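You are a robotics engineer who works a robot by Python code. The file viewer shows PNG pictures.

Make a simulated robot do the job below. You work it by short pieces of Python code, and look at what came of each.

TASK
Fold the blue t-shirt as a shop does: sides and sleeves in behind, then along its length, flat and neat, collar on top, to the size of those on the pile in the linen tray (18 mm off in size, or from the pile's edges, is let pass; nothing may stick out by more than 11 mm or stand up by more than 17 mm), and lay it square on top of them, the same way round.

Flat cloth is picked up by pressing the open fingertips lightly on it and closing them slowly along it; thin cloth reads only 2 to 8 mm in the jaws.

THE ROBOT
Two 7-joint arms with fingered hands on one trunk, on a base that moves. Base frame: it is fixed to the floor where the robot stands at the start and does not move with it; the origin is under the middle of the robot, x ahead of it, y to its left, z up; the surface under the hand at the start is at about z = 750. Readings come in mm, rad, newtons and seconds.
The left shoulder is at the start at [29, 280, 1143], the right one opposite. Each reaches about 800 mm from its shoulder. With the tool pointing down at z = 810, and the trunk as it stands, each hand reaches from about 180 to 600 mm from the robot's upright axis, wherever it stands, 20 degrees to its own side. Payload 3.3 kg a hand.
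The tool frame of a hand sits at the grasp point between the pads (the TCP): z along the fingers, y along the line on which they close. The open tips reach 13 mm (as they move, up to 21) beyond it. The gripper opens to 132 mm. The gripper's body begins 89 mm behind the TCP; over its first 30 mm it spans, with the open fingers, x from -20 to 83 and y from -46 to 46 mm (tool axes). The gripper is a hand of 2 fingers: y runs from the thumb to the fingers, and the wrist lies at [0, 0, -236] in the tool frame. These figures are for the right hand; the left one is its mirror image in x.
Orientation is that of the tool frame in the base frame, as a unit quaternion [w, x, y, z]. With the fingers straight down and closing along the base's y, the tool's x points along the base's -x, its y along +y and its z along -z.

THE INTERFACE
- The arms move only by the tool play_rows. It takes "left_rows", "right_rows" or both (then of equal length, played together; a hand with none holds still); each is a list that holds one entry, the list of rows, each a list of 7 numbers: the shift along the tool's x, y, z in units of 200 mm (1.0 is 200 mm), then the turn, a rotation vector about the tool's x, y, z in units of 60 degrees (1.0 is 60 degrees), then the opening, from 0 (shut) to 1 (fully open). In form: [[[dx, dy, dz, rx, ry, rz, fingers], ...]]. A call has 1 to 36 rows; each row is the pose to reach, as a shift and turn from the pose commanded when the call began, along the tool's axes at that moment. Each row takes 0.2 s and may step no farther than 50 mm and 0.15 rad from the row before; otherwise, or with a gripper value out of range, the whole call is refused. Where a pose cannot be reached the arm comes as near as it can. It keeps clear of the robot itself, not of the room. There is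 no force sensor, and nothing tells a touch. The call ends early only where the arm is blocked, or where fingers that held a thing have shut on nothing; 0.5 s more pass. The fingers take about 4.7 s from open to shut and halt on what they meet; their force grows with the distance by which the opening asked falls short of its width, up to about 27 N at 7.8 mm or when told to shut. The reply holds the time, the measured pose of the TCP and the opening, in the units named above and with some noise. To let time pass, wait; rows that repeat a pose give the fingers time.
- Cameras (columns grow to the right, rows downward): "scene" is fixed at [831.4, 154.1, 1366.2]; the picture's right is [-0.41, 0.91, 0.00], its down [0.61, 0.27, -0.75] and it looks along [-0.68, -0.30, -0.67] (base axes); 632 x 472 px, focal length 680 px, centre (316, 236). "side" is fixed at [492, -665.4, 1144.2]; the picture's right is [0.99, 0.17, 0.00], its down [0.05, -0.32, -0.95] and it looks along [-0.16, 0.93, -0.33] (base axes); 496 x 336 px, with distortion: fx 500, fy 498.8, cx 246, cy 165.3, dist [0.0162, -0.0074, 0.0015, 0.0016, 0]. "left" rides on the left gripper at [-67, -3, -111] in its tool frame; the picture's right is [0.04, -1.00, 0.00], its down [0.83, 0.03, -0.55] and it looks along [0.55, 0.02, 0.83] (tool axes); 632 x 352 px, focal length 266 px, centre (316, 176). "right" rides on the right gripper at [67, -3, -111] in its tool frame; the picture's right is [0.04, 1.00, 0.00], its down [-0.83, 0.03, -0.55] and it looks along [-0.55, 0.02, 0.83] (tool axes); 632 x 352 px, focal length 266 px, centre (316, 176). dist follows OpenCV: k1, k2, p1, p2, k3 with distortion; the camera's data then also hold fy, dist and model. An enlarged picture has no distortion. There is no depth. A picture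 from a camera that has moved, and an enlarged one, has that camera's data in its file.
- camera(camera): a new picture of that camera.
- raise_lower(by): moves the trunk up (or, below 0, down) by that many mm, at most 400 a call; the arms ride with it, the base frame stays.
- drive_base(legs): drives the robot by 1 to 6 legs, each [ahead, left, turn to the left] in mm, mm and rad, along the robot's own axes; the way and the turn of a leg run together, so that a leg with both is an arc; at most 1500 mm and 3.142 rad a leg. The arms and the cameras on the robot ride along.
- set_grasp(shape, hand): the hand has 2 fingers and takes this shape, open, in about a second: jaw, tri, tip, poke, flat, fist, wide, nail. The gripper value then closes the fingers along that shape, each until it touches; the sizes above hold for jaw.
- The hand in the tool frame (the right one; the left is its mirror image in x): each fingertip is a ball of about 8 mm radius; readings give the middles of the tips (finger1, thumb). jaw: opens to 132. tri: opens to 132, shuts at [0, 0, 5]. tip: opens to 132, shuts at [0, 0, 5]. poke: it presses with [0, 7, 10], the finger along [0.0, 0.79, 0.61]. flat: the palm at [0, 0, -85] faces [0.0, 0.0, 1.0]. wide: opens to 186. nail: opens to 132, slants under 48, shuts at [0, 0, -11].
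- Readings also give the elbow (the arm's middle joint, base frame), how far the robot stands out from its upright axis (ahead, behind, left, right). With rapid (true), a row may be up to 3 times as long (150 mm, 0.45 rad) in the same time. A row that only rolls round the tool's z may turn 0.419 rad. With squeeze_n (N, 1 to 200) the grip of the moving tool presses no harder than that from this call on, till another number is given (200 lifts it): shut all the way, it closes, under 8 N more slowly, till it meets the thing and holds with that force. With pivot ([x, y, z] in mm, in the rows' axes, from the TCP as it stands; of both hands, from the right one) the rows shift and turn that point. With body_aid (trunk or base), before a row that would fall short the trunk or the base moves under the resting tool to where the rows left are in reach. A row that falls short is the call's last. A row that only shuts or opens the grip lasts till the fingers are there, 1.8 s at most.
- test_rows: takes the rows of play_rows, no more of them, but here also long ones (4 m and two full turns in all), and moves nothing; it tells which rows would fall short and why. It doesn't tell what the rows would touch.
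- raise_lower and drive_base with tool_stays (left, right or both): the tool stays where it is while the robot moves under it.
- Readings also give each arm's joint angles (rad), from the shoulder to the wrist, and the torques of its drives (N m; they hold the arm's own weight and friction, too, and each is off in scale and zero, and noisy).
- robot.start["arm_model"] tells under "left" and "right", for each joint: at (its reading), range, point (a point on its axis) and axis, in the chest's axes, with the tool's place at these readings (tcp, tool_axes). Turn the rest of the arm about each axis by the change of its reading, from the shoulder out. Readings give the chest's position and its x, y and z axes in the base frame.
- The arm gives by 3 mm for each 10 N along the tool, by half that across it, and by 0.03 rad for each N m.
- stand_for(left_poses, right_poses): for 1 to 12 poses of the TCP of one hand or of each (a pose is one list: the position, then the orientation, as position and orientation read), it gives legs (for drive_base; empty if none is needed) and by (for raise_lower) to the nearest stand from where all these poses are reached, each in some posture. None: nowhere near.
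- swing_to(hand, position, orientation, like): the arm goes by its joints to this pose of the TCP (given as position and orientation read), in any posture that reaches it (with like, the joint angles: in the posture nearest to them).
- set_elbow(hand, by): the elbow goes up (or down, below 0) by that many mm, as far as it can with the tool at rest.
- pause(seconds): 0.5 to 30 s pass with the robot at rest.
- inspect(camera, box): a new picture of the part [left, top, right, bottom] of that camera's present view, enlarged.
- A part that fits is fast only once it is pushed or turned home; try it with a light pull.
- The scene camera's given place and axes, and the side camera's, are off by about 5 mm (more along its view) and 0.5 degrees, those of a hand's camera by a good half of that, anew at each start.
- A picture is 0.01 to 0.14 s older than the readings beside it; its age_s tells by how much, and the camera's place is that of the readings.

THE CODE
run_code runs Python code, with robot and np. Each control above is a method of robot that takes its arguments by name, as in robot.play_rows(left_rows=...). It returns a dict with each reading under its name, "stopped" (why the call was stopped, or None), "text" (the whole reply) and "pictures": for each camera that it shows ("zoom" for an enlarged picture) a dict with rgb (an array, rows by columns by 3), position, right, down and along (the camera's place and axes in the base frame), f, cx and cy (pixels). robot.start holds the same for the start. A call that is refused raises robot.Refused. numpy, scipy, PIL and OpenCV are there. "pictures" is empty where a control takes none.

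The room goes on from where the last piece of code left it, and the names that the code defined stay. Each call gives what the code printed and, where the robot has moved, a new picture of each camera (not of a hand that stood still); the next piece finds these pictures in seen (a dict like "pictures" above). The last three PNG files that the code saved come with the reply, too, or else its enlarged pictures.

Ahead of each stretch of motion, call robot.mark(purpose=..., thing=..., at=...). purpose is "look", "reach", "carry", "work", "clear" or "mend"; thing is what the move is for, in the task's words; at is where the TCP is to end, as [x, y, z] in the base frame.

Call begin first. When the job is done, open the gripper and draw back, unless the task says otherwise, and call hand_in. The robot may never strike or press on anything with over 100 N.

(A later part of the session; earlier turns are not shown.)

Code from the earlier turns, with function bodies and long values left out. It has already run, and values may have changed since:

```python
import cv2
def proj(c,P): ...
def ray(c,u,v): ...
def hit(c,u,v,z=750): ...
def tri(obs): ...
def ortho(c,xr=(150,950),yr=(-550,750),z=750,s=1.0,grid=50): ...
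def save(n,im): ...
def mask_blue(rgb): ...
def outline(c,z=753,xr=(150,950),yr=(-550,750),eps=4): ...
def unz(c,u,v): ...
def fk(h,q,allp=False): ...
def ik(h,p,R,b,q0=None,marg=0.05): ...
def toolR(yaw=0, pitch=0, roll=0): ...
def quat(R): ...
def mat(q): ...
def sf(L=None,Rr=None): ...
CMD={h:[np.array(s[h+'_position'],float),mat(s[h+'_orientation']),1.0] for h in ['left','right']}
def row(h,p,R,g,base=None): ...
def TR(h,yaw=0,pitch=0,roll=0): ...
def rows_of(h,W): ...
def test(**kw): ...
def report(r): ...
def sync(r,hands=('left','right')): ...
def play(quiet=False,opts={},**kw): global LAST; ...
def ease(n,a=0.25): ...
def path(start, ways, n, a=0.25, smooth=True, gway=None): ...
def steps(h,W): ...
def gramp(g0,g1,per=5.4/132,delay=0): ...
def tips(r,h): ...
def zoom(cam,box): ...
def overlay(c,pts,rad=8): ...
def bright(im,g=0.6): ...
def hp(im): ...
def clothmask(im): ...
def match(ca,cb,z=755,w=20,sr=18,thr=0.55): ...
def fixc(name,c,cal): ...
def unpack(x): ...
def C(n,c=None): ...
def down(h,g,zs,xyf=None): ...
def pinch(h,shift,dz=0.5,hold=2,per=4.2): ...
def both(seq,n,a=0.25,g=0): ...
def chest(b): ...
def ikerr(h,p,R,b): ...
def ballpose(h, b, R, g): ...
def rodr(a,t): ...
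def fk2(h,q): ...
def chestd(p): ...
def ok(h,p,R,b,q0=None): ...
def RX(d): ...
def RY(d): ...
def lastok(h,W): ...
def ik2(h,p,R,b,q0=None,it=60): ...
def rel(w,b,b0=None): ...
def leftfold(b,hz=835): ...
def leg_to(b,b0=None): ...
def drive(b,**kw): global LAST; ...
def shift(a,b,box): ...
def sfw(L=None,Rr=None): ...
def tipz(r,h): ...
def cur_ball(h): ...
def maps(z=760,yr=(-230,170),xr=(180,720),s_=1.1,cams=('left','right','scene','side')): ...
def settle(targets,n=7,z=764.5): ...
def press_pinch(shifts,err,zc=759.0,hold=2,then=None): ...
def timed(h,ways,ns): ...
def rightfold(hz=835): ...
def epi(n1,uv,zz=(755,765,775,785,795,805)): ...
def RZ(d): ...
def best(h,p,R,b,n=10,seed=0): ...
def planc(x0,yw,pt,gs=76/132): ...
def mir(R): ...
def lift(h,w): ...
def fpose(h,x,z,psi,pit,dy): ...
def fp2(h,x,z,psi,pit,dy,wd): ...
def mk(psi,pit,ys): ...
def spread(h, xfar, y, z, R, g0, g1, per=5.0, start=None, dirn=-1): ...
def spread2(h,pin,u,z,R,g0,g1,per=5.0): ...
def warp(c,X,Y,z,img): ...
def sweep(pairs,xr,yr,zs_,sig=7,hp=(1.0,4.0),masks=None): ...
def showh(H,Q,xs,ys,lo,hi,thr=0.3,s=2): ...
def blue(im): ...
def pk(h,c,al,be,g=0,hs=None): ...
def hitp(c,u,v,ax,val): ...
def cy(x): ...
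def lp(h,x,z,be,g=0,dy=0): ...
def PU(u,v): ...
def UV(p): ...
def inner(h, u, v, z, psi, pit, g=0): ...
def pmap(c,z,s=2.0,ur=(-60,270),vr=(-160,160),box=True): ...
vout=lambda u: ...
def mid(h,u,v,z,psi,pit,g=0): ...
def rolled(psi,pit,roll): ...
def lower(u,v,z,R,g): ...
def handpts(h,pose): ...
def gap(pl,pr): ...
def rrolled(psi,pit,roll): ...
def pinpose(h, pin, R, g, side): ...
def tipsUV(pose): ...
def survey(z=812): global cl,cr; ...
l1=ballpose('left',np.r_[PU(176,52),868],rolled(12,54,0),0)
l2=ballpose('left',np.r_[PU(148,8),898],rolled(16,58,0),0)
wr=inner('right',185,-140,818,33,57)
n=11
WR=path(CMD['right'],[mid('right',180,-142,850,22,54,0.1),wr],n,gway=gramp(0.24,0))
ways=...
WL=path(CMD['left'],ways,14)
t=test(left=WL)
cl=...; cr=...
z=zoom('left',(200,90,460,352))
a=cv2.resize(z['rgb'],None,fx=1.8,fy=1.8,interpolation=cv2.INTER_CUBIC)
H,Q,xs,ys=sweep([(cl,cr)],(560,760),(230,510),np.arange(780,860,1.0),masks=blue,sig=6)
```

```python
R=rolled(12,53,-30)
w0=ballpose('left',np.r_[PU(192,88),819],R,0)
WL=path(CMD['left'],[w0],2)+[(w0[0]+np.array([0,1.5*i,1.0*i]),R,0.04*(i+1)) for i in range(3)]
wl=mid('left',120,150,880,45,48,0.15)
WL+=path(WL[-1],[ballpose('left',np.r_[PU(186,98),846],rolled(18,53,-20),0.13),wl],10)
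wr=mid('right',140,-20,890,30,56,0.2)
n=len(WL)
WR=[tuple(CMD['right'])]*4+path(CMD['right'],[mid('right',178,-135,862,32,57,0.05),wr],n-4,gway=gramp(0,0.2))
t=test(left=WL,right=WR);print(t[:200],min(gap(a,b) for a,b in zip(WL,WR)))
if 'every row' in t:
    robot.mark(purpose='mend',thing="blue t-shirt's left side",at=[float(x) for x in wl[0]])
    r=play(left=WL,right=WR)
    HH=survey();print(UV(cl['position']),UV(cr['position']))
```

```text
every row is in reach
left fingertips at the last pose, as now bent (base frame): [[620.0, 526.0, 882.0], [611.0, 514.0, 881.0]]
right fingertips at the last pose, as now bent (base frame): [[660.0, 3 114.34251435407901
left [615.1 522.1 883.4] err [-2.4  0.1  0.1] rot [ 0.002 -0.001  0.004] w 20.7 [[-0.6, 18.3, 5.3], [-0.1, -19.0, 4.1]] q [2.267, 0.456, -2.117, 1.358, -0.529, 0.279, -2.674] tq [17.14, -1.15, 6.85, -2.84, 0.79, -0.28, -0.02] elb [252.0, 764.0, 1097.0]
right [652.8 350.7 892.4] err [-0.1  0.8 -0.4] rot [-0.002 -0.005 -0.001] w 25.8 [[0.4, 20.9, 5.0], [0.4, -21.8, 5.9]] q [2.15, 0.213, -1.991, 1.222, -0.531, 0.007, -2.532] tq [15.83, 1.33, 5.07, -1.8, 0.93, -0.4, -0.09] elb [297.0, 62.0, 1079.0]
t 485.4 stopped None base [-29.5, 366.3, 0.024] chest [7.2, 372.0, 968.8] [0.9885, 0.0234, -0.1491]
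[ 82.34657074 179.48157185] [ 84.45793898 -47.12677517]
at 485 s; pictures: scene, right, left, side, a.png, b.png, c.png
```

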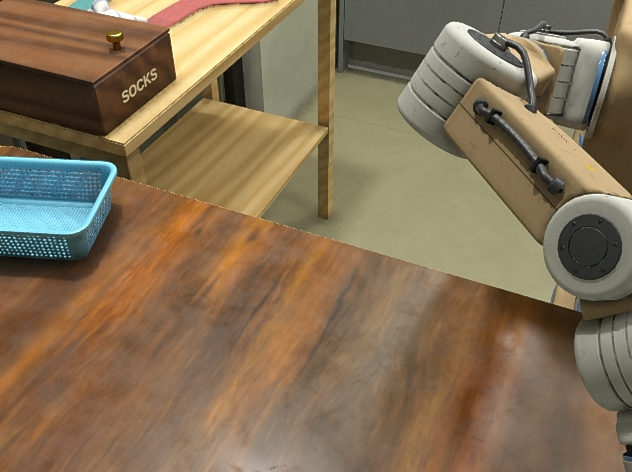

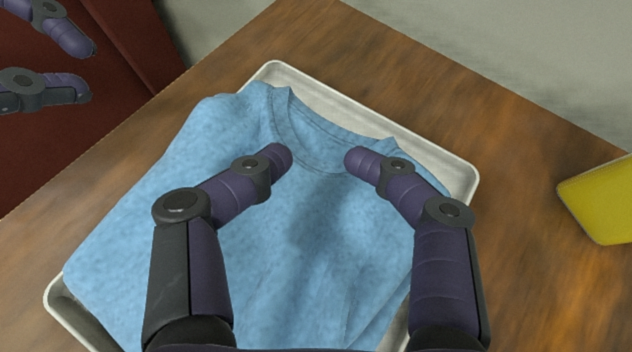

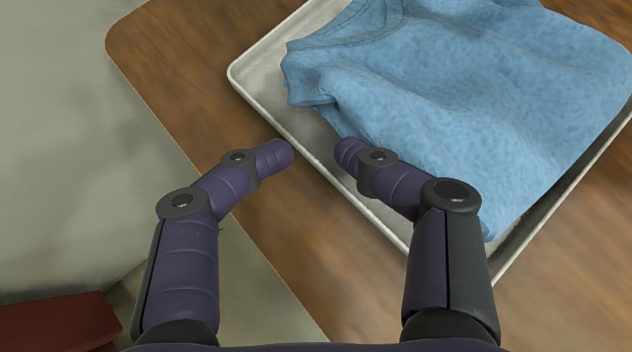

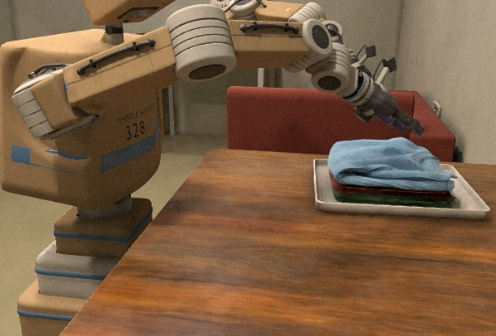

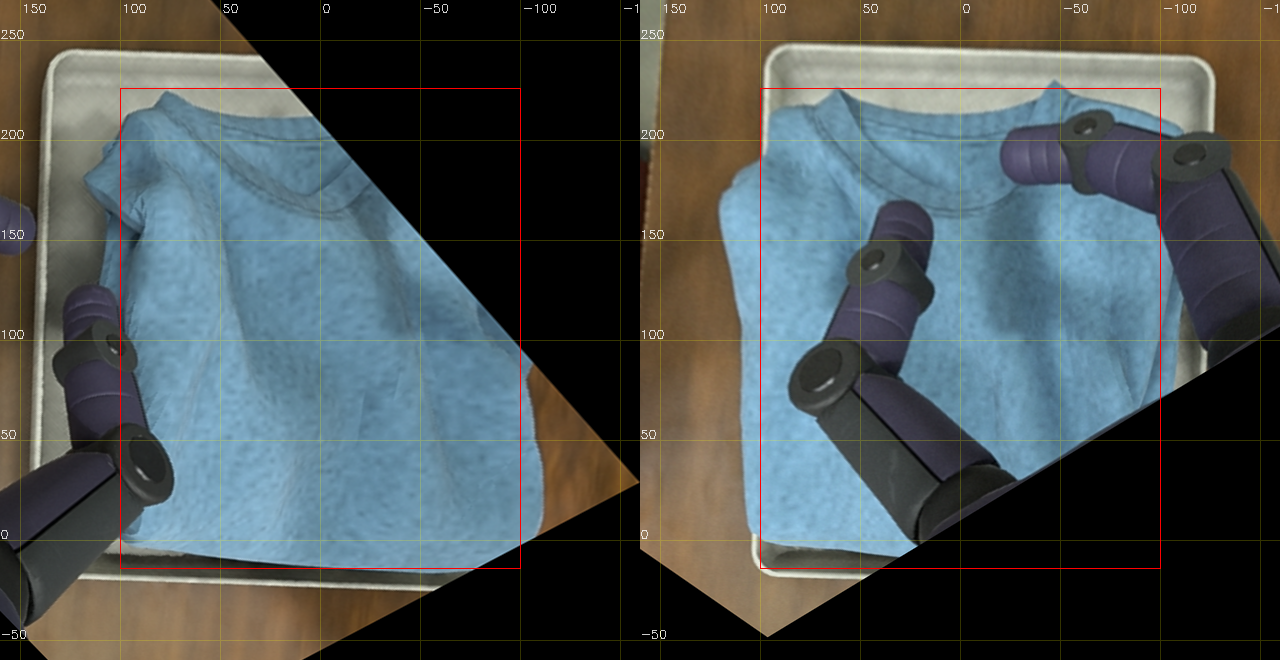

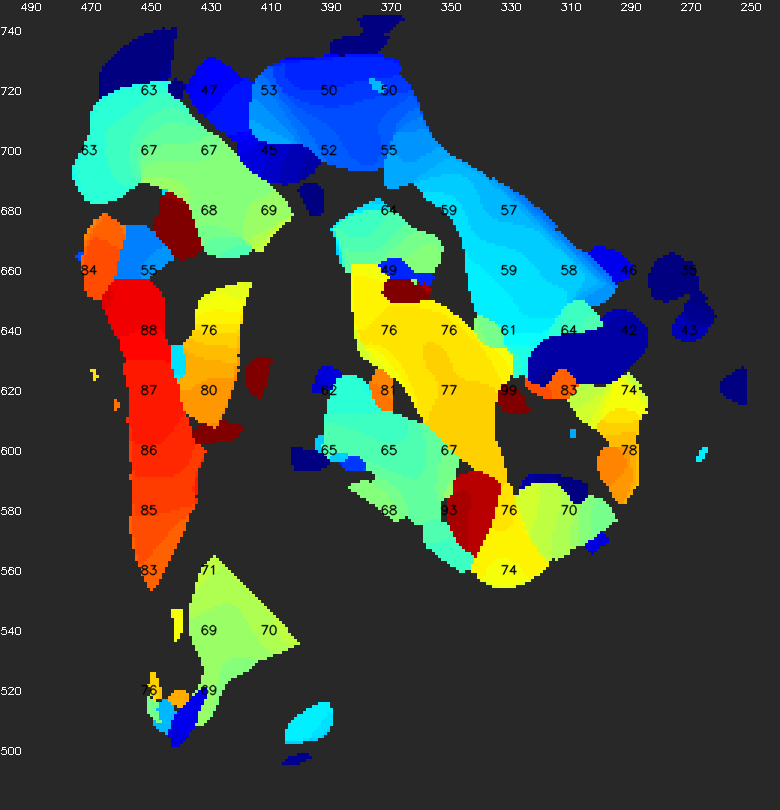

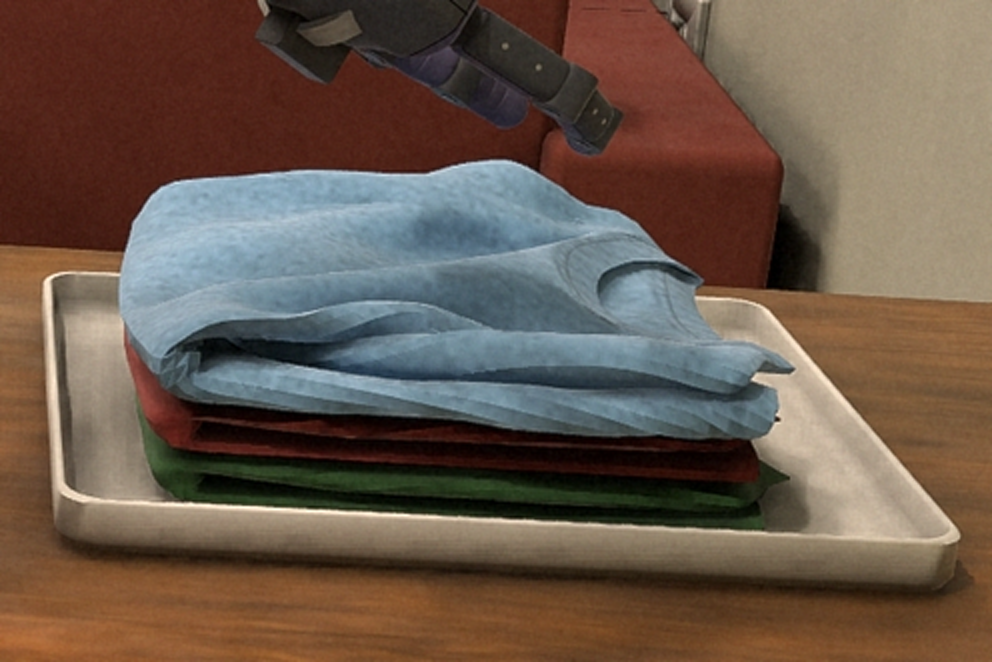

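```python
def tq(r,h): return np.array(r[h+'_joint torques'])
H0=HH;c0=(cl,cr)
WL=path(CMD['left'],[mid('left',70,90,855,40,52,0),mid('left',66,80,838,40,52,0)],7,gway=gramp(0.15,0))
WL+=[mid('left',66,80,z,40,52,0) for z in (828,820,815,813,813)]
robot.mark(purpose='work',thing="blue t-shirt's left ridge",at=[float(x) for x in WL[-1][0]])
r=play(left=WL)
z=zoom('side',(305,110,496,230)); save('c.png',cv2.resize(z['rgb'],None,fx=2,fy=2,interpolation=cv2.INTER_CUBIC))
```

```text
left [567.5 446.8 816.7] err [-2.4 -0.3  0.6] rot [0.001 0.004 0.003] w 0.0 [[0.7, 5.8, 5.1], [0.3, -4.2, 3.7]] q [2.155, 0.4, -2.068, 1.709, -0.501, -0.232, -2.449] tq [14.75, 0.45, 6.41, -1.3, 0.59, -0.2, -0.18] elb [270.0, 749.0, 1073.0]
right [652.7 350.4 892.5] err [-0.2  0.5 -0.3] rot [-0.002 -0.003  0.002] w 25.8 [[0.4, 20.9, 5.0], [0.4, -21.8, 5.9]] q [2.15, 0.211, -1.991, 1.222, -0.531, 0.009, -2.534] tq [15.6, 1.18, 5.16, -1.84, 0.94, -0.4, -0.1] elb [297.0, 62.0, 1079.0]
t 487.9 stopped None base [-29.5, 366.3, 0.024] chest [7.0, 371.7, 968.9] [0.9886, 0.0234, -0.1489]
at 488 s; pictures: scene, left, side, c.png
```

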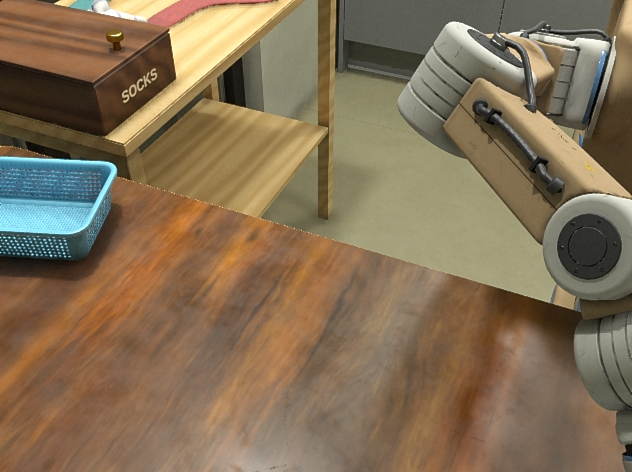

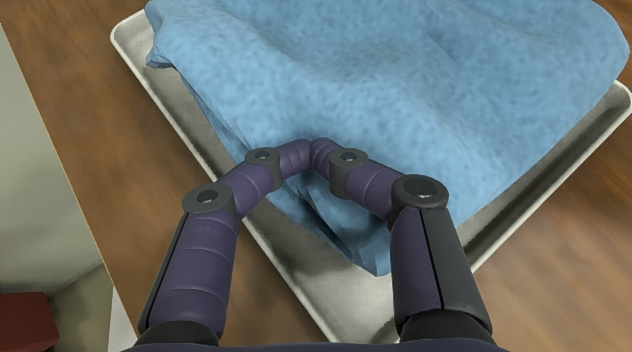

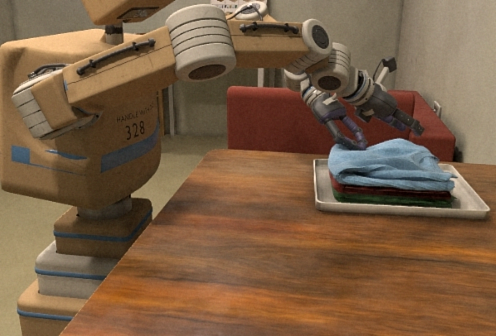

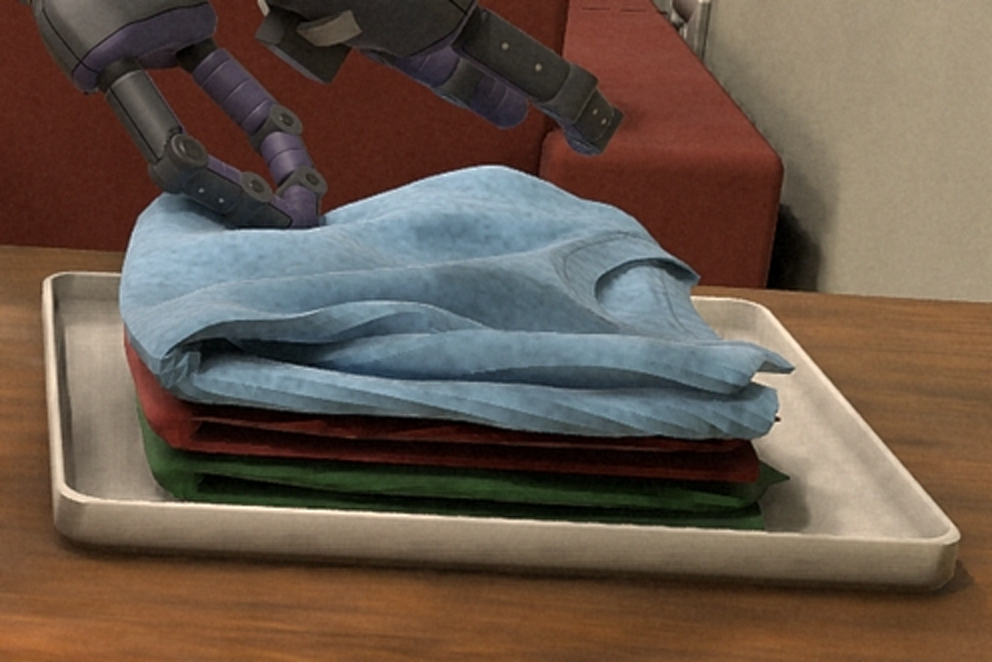

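```python
WL=[mid('left',66,80,810,40,52,0)]*2
WL+=path(WL[-1],[mid('left',66,82,845,41,51,0),mid('left',120,150,880,45,48,0)],8)
r=play(left=WL)
HH=survey()
```

```text
left [615.4 523.  883.8] err [-2.1  1.   0.5] rot [-0.002  0.     0.003] w 2.7 [[0.1, 6.1, 3.3], [0.5, -7.7, 2.4]] q [2.251, 0.466, -2.084, 1.353, -0.553, 0.276, -2.695] tq [17.17, -0.15, 6.69, -2.46, 0.76, -0.3, -0.08] elb [253.0, 767.0, 1094.0]
right [652.7 350.8 892.5] err [-0.2  0.9 -0.3] rot [-0.003 -0.005  0.001] w 25.8 [[0.4, 20.9, 5.0], [0.4, -21.8, 5.9]] q [2.15, 0.213, -1.991, 1.222, -0.531, 0.007, -2.532] tq [15.91, 1.42, 5.15, -1.89, 0.92, -0.38, -0.1] elb [297.0, 62.0, 1079.0]
t 490.4 stopped None base [-29.5, 366.3, 0.024] chest [7.2, 372.1, 968.8] [0.9885, 0.0233, -0.1492]
at 490 s; pictures: scene, left, side, a.png, b.png, c.png
```

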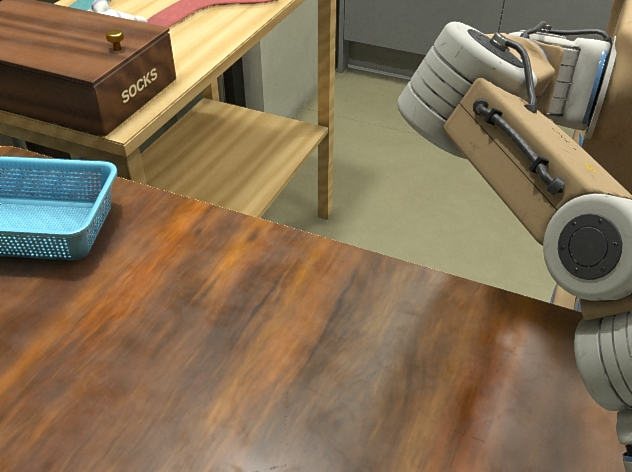

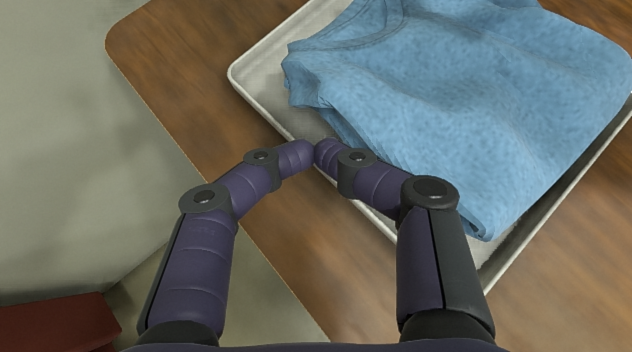

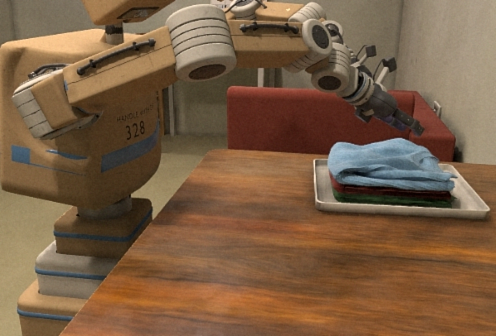

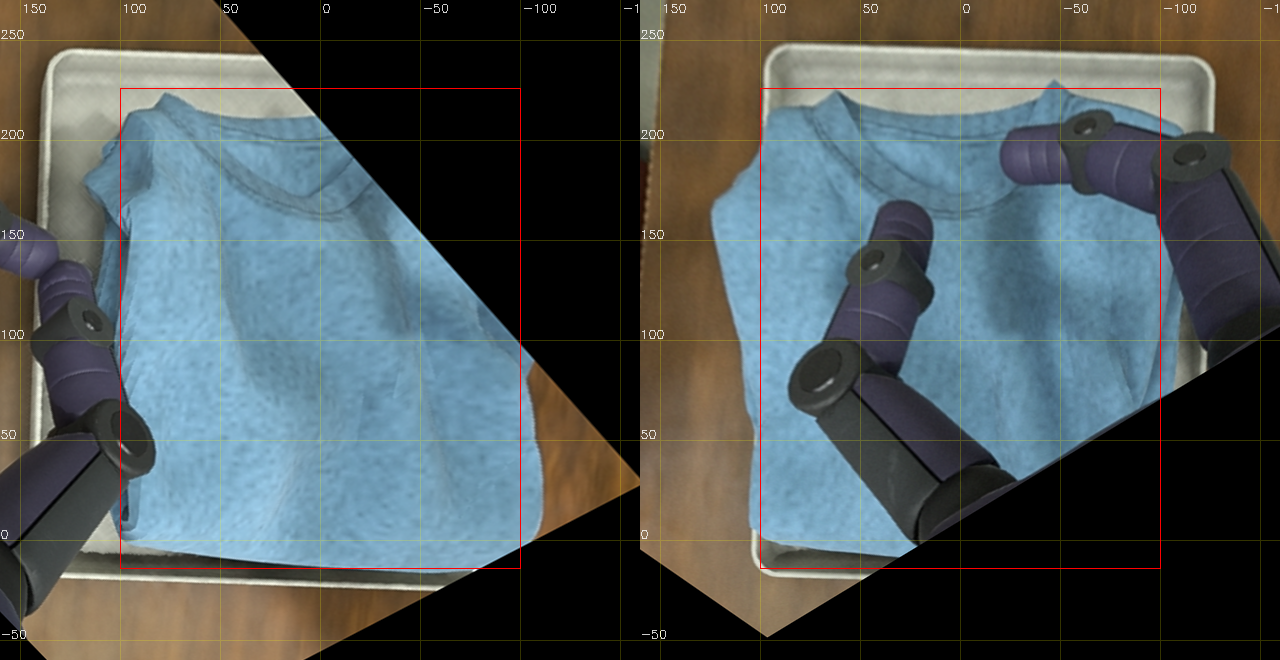

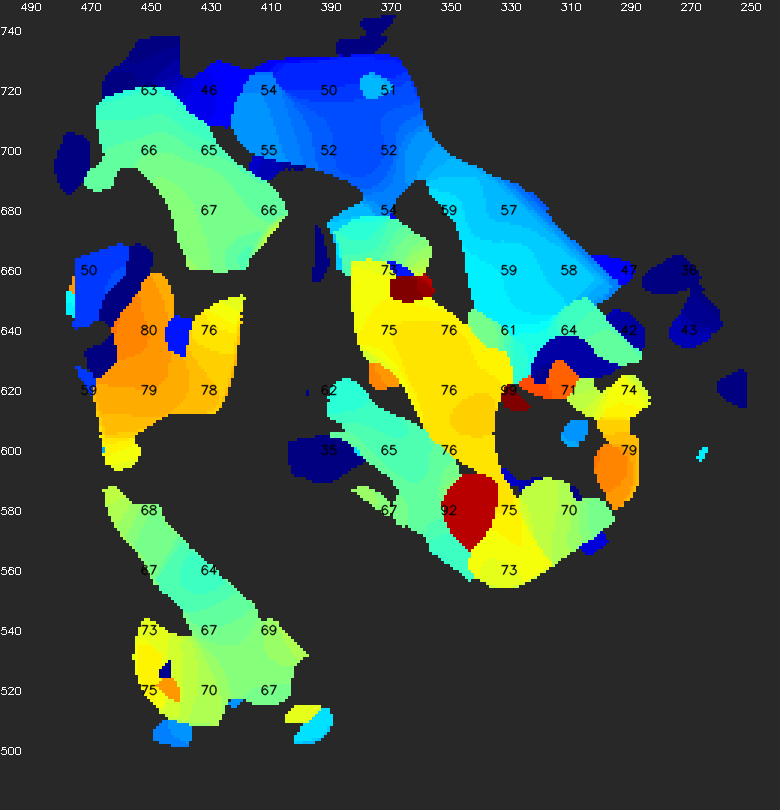

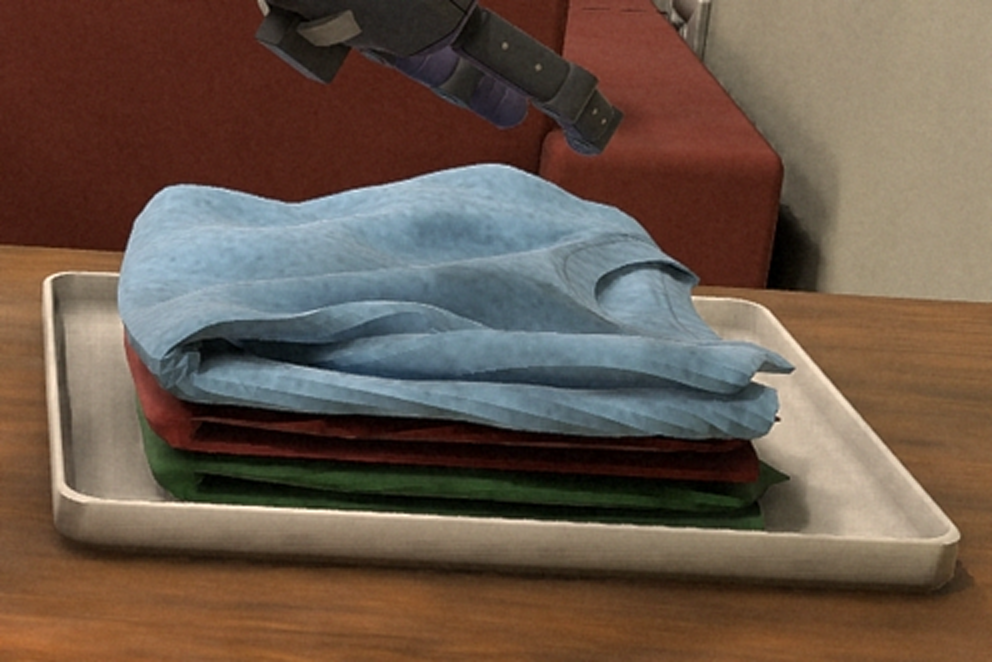

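```python
R=rrolled(35,58,0)
w=ballpose('right',np.r_[PU(180,80),812],R,0.2);wa=ballpose('right',np.r_[PU(177,78),845],R,0.2)
WR=path(CMD['right'],[wa,w],9)
WR+=[(w[0],w[1],float(g)) for g in np.r_[np.linspace(0.2,0,8)[1:],0,0]]
WR+=path(WR[-1],[ballpose('right',np.r_[PU(177,74),838],rrolled(35,60,0),0)],4)
t=test(right=WR);print(t[:200],tipsUV(w),min(gap(CMD['left'],b) for b in WR))
if 'every row' in t:
    robot.mark(purpose='mend',thing="blue t-shirt's left shoulder",at=[float(x) for x in w[0]])
    r=play(right=WR)
    z=zoom('left',(240,0,500,200)); save('a.png',cv2.resize(z['rgb'],None,fx=1.8,fy=1.8,interpolation=cv2.INTER_CUBIC))
```

```text
every row is in reach
right fingertips at the last pose, as now bent (base frame): [[698.0, 433.0, 838.0], [670.0, 466.0, 838.0]] [[192.0, 62.0, 812.0], [168.0, 98.0, 812.0]] 29.605631829322142
left [614.9 522.6 883.4] err [-2.6  0.6  0.1] rot [-0.    -0.002  0.004] w 9.2 [[-0.5, 2.3, 1.8], [-0.5, -7.2, 1.6]] q [2.251, 0.466, -2.082, 1.358, -0.553, 0.269, -2.693] tq [16.55, -0.73, 6.55, -2.58, 0.84, -0.2, -0.1] elb [252.0, 767.0, 1094.0]
right [680.9 446.6 839.6] err [-0.1  0.1 -0.9] rot [ 0.     0.004 -0.002] w 8.5 [[0.5, 6.3, 2.1], [-0.2, -10.2, 2.8]] q [1.922, -0.112, -2.047, 0.74, -0.347, 0.112, -2.62] tq [17.08, 1.22, 3.81, -2.19, 1.01, -0.28, -0.1] elb [310.0, 156.0, 1013.0]
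t 496.5 stopped None base [-29.5, 366.3, 0.024] chest [7.3, 372.5, 968.8] [0.9885, 0.0233, -0.1493]
at 497 s; pictures: scene, right, left, side, a.png
```

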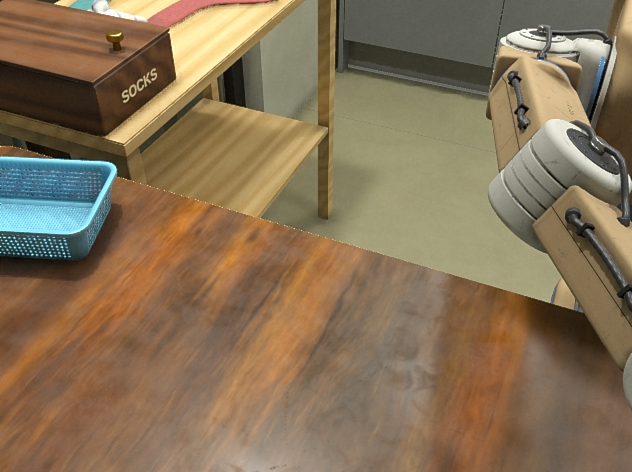

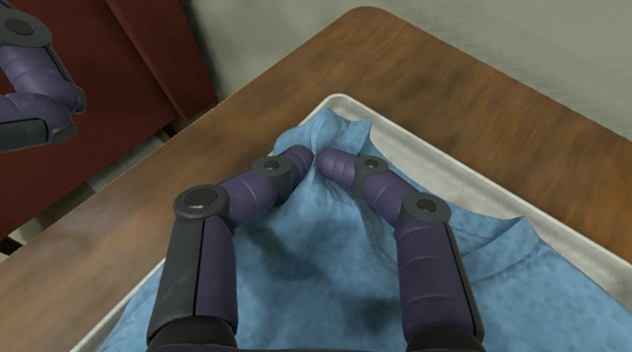

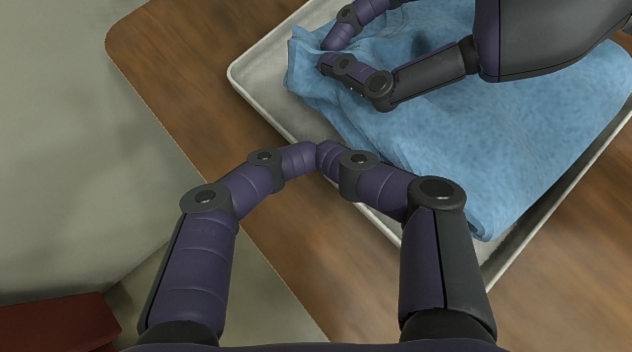

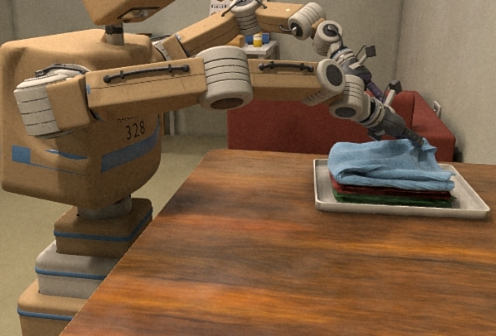

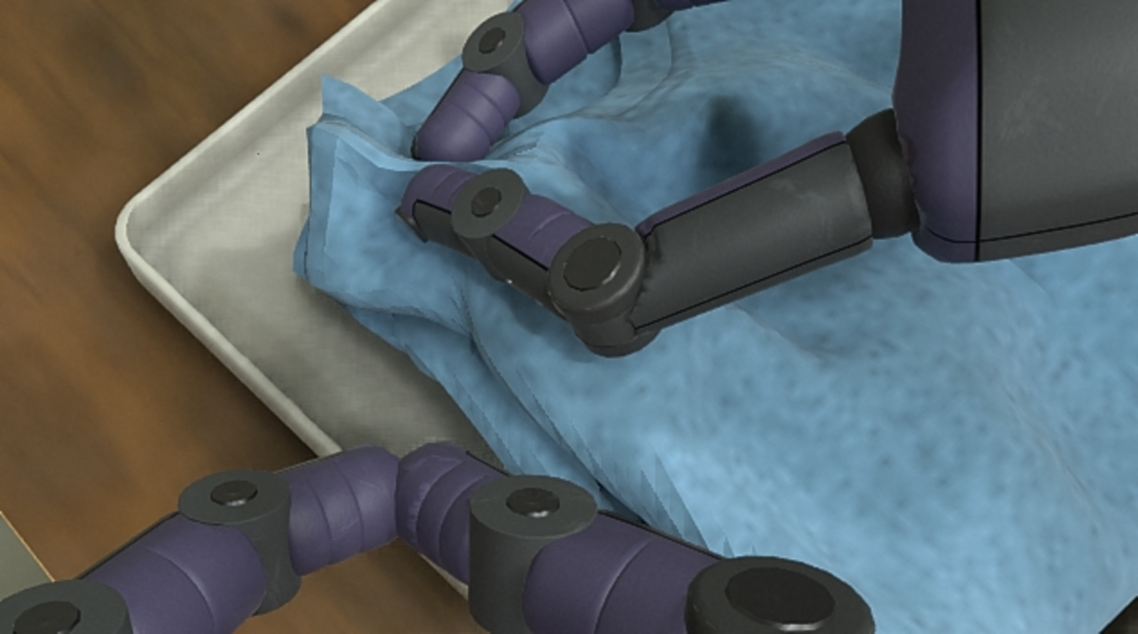

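```python
wa=ballpose('right',np.r_[PU(160,50),870],rrolled(33,63,3),0);wb=ballpose('right',np.r_[PU(128,6),900],rrolled(30,67,8),0)
WR=path(CMD['right'],[wa,wb],10)
for psi in (66,60,55):
    wl=mid('left',105,135,850,psi,52,0.2)
    WL=[tuple(CMD['left'])]*2+path(CMD['left'],[wl],8,gway=gramp(0,0.2))
    WL2=WL+path(wl,[mid('left',95,82,806,psi,52,0.2),mid('left',95,45,815,psi,52,0)],10)
    t=test(left=WL2);print(psi,t[:130])
    if 'every row' in t: break
t=test(left=WL,right=WR);print(t[:100],min(gap(a,b) for a,b in zip(WL,WR)),gap(WL2[-1],wb))
if 'every row' in t:
    robot.mark(purpose='mend',thing="blue t-shirt's left shoulder",at=[float(x) for x in wb[0]])
    r=play(left=WL,right=WR)
    cl=C('left',robot.camera(camera='left')['pictures']['left']);cr=C('right',robot.camera(camera='right')['pictures']['right'])
    save('a.png',np.hstack([pmap(cl,802,ur=(-30,250),vr=(-120,200)),pmap(cr,802,ur=(-30,250),vr=(-120,200))]))
    z=zoom('left',(180,0,560,270)); a=cv2.resize(z['rgb'],None,fx=1.8,fy=1.8,interpolation=cv2.INTER_CUBIC);save('b.png',np.clip((a/255.)**0.75*255,0,255).astype(np.uint8));print(UV(cl['position']),cl['position'][2])
```

```text
66 every row is in reach
left fingertips at the last pose, as now bent (base frame): [[606.0, 417.0, 817.0], [595.0, 412.0, 817.0]]
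every row is in reach
left fingertips at the last pose, as now bent (base frame): [[607.0, 508.0, 85 42.13322765927589 42.78535002377545
left [602.6 506.9 852.6] err [-2.3  0.2 -0.5] rot [ 0.     0.003 -0.002] w 27.2 [[-0.2, 21.9, 5.2], [0.5, -23.0, 4.1]] q [2.107, 0.489, -2.108, 1.194, -0.332, 0.592, -3.011] tq [17.57, -0.7, 6.93, -2.55, 0.93, -0.02, -0.11] elb [266.0, 773.0, 1056.0]
right [638.3 374.2 901.1] err [ 0.2 -0.2 -0.9] rot [-0.002 -0.001  0.002] w 8.5 [[0.5, 6.3, 2.1], [-0.2, -10.2, 2.8]] q [2.082, 0.291, -1.936, 1.44, -0.382, -0.295, -2.429] tq [15.18, 0.76, 5.95, -1.42, 1.09, -0.47, -0.08] elb [301.0, 40.0, 1060.0]
t 502.6 stopped None base [-29.5, 366.3, 0.024] chest [7.3, 372.1, 968.8] [0.9885, 0.0233, -0.1492]
[ 77.60020113 184.12663924] 975.556323153436
at 503 s; pictures: scene, right, left, side, a.png, b.png
```

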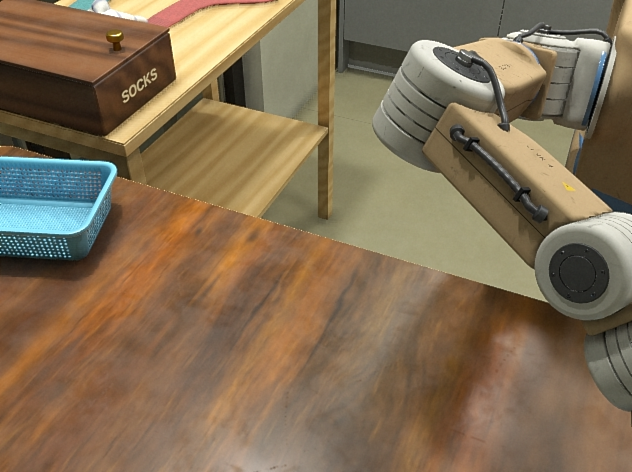

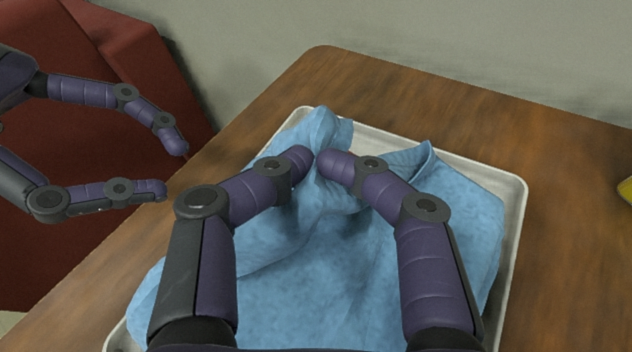

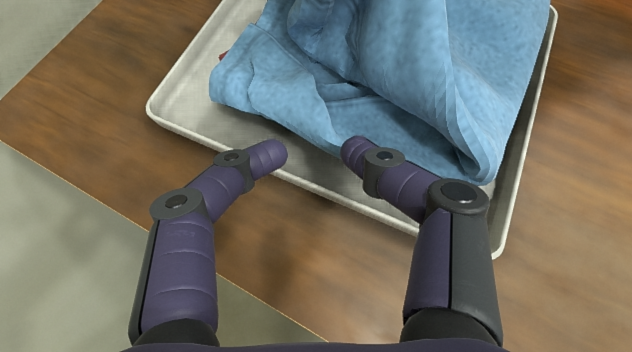

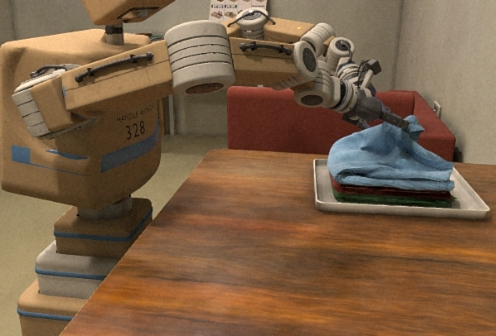

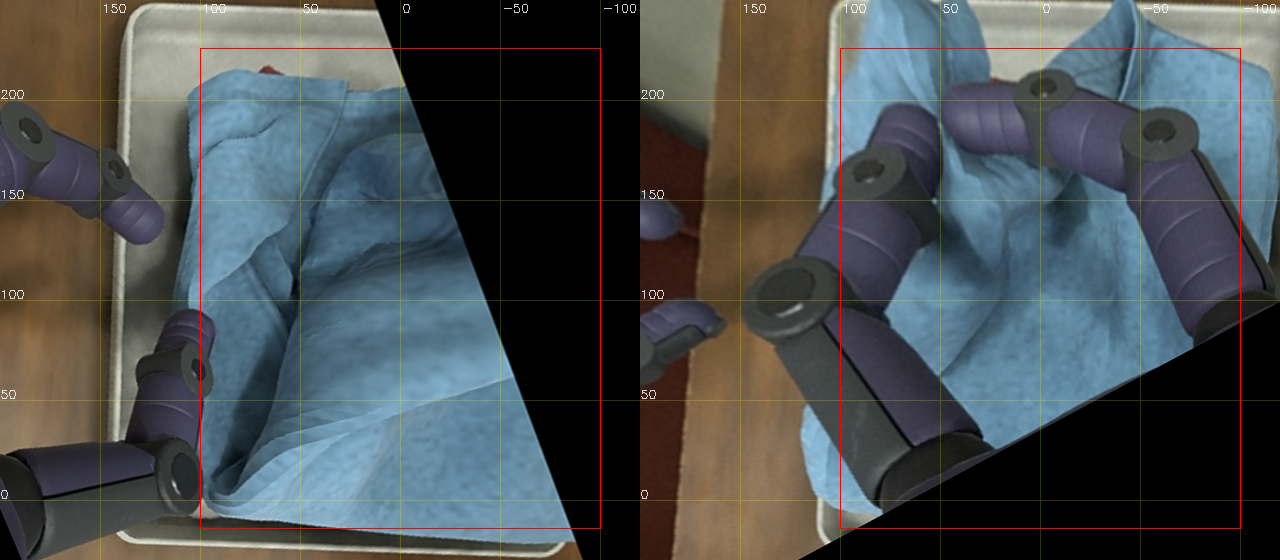

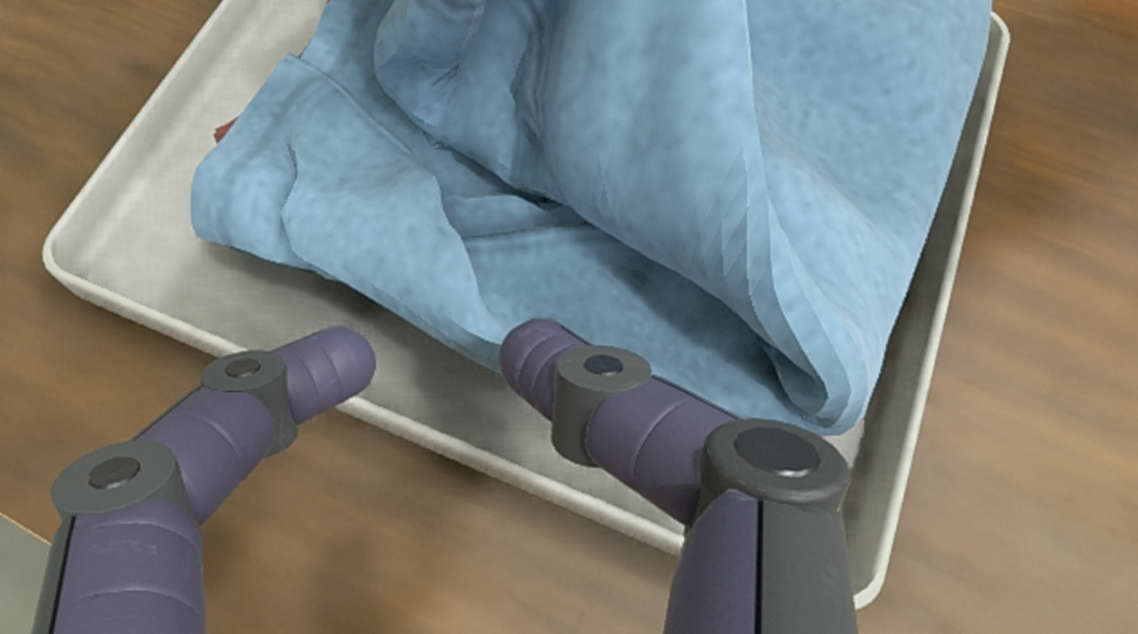

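```python
w=mid('left',114,80,805,66,52,0.22);wa=mid('left',112,88,826,66,52,0.22)
WL=path(CMD['left'],[wa,w],7)
WL+=[(w[0],w[1],float(g)) for g in np.r_[np.linspace(0.22,0,8)[1:],0,0]]
w2=mid('left',116,45,810,66,53,0)
WL+=path(WL[-1],[mid('left',115,70,813,66,52,0),mid('left',116,54,814,66,53,0),w2],7)
t=test(left=WL);print(t[:200],tipsUV(w),min(gap(a,CMD['right']) for a in WL))
if 'every row' in t:
    robot.mark(purpose='mend',thing="blue t-shirt's lower left flap",at=[float(x) for x in w2[0]])
    r=play(left=WL)
    cl=C('left',robot.camera(camera='left')['pictures']['left'])
    save('a.png',pmap(cl,800,ur=(-30,250),vr=(-60,160),s=2.5));print(UV(cl['position']),cl['position'][2])
    save('b.png',cv2.resize(cl['rgb'],None,fx=1.8,fy=1.8,interpolation=cv2.INTER_CUBIC))
```

```text
every row is in reach
left fingertips at the last pose, as now bent (base frame): [[642.0, 425.0, 810.0], [605.0, 405.0, 811.0]] [[135.0, 89.0, 805.0], [93.0, 71.0, 805.0]] 45.439021578460455
left [622.5 418.2 812.9] err [-1.8  0.  -0.1] rot [-0.002  0.     0.001] w 7.1 [[0.0, 2.7, 1.6], [-0.2, -7.8, 2.1]] q [1.988, 0.246, -2.14, 1.031, -0.202, 0.504, -2.897] tq [18.3, 0.6, 6.13, -2.66, 0.93, -0.12, -0.13] elb [296.0, 706.0, 1028.0]
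right [638.7 373.7 901.6] err [ 0.6 -0.7 -0.4] rot [-0.002 -0.001  0.002] w 8.5 [[0.5, 6.3, 2.1], [-0.2, -10.2, 2.8]] q [2.087, 0.291, -1.934, 1.44, -0.386, -0.291, -2.428] tq [15.28, 0.98, 5.89, -1.33, 1.06, -0.45, -0.09] elb [301.0, 40.0, 1060.0]
t 509.1 stopped None base [-29.5, 366.3, 0.024] chest [7.6, 371.7, 967.3] [0.9883, 0.0234, -0.1505]
[87.75325154 96.22281061] 934.9484266260085
at 509 s; pictures: scene, left, side, a.png, b.png
```

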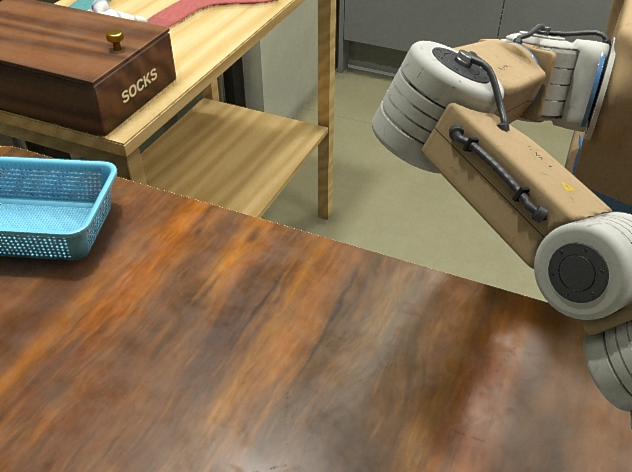

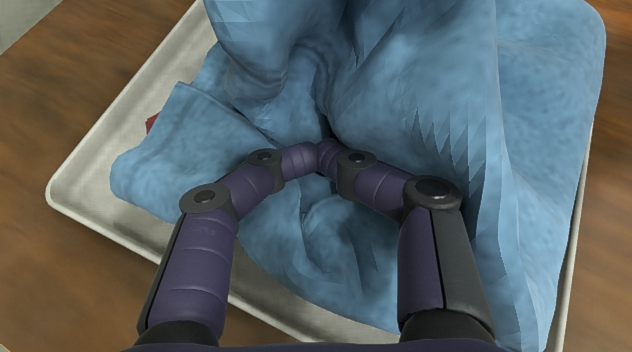

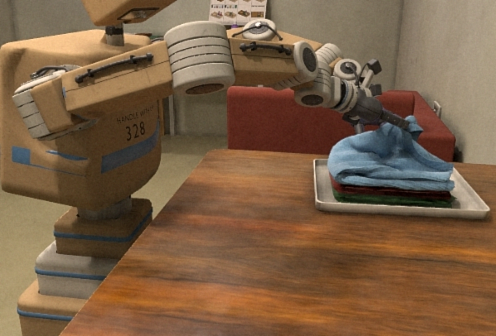

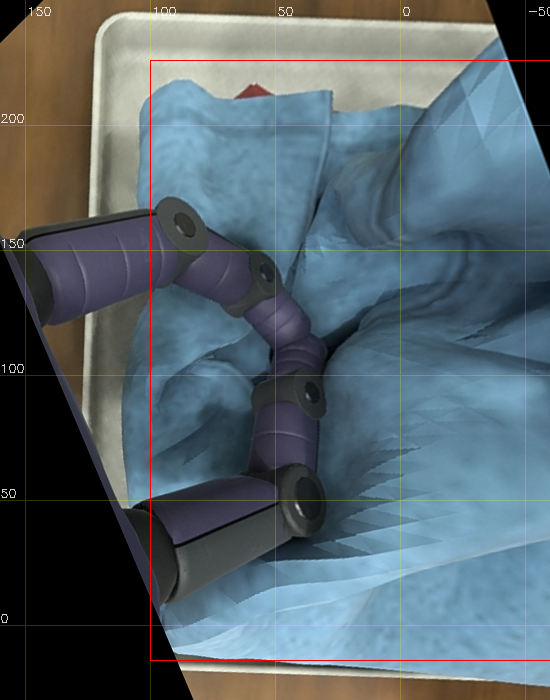

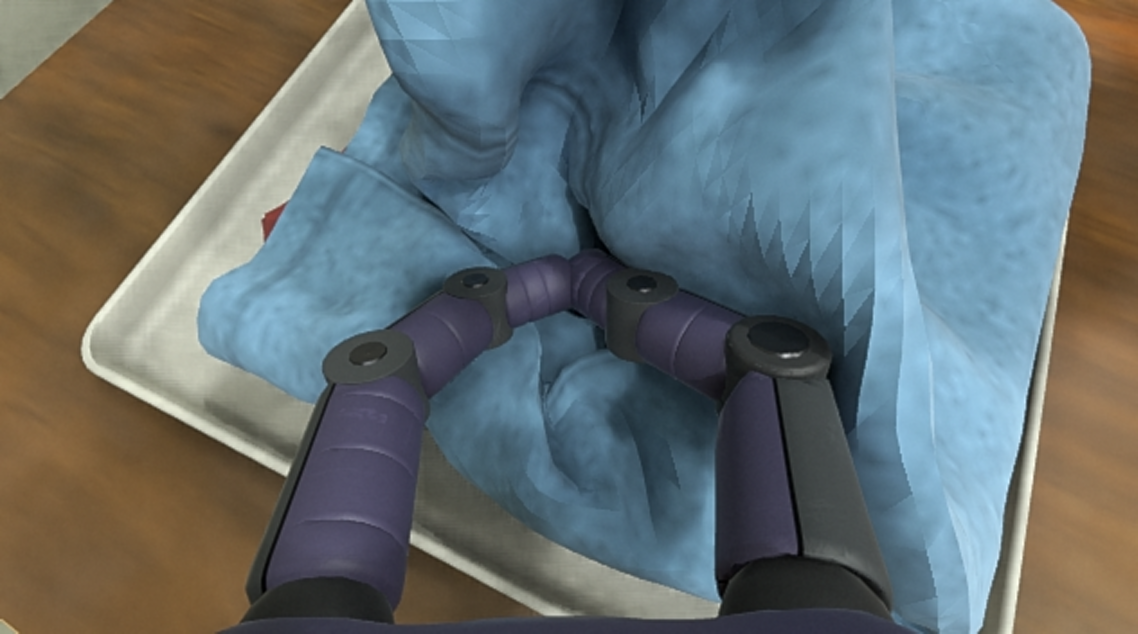

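```python
for psi in (72,68,66):
    w=mid('left',88,78,799.5,psi,52,0.19);wa=mid('left',92,80,822,psi,52,0.17)
    WL=path(CMD['left'],[mid('left',110,58,822,66,53,0.05),wa,w],9,gway=gramp(0,0.19,delay=1))
    WL+=[(w[0],w[1],float(g)) for g in np.r_[np.linspace(0.19,0,8)[1:],0,0]]
    WL+=path(WL[-1],[mid('left',88,74,808,psi,52,0),mid('left',89,64,811,psi,52,0)],4)
    t=test(left=WL+path(WL[-1],[mid('left',90,45,808,psi,52,0)],4));print(psi,t[:100],tipsUV(w),min(gap(a,CMD['right']) for a in WL))
    if 'every row' in t: break
if 'every row' in t:
    robot.mark(purpose='mend',thing="blue t-shirt's lower left flap",at=[float(x) for x in w[0]])
    r=play(left=WL)
    cl=C('left',robot.camera(camera='left')['pictures']['left'])
    save('a.png',pmap(cl,800,ur=(-30,250),vr=(-60,160),s=2.5));print(UV(cl['position']),cl['position'][2])
    save('b.png',cv2.resize(cl['rgb'],None,fx=1.8,fy=1.8,interpolation=cv2.INTER_CUBIC))
```

```text
72 every row is in reach
left fingertips at the last pose, as now bent (base frame): [[600.0, 417.0, 81 [[108.0, 84.0, 800.0], [68.0, 72.0, 800.0]] 47.55305115199593
left [593.9 436.  813.9] err [-2.1  1.3 -0.2] rot [0.004 0.001 0.002] w 12.2 [[0.1, 8.2, 1.8], [-0.1, -7.2, 1.2]] q [2.033, 0.328, -2.166, 1.138, -0.192, 0.576, -2.964] tq [17.8, 0.47, 6.35, -2.07, 0.88, -0.16, -0.1] elb [288.0, 730.0, 1039.0]
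right [638.7 373.8 901.8] err [ 0.6 -0.6 -0.2] rot [-0.003 -0.001  0.001] w 8.5 [[0.5, 6.3, 2.1], [-0.2, -10.2, 2.8]] q [2.087, 0.291, -1.934, 1.44, -0.387, -0.291, -2.428] tq [15.45, 1.16, 5.98, -1.36, 1.08, -0.45, -0.1] elb [301.0, 40.0, 1060.0]
t 514.2 stopped None base [-29.5, 366.3, 0.024] chest [7.6, 371.8, 967.3] [0.9883, 0.0234, -0.1505]
[ 66.89035083 116.43971847] 937.1693432063155
at 514 s; pictures: scene, left, side, a.png, b.png
```

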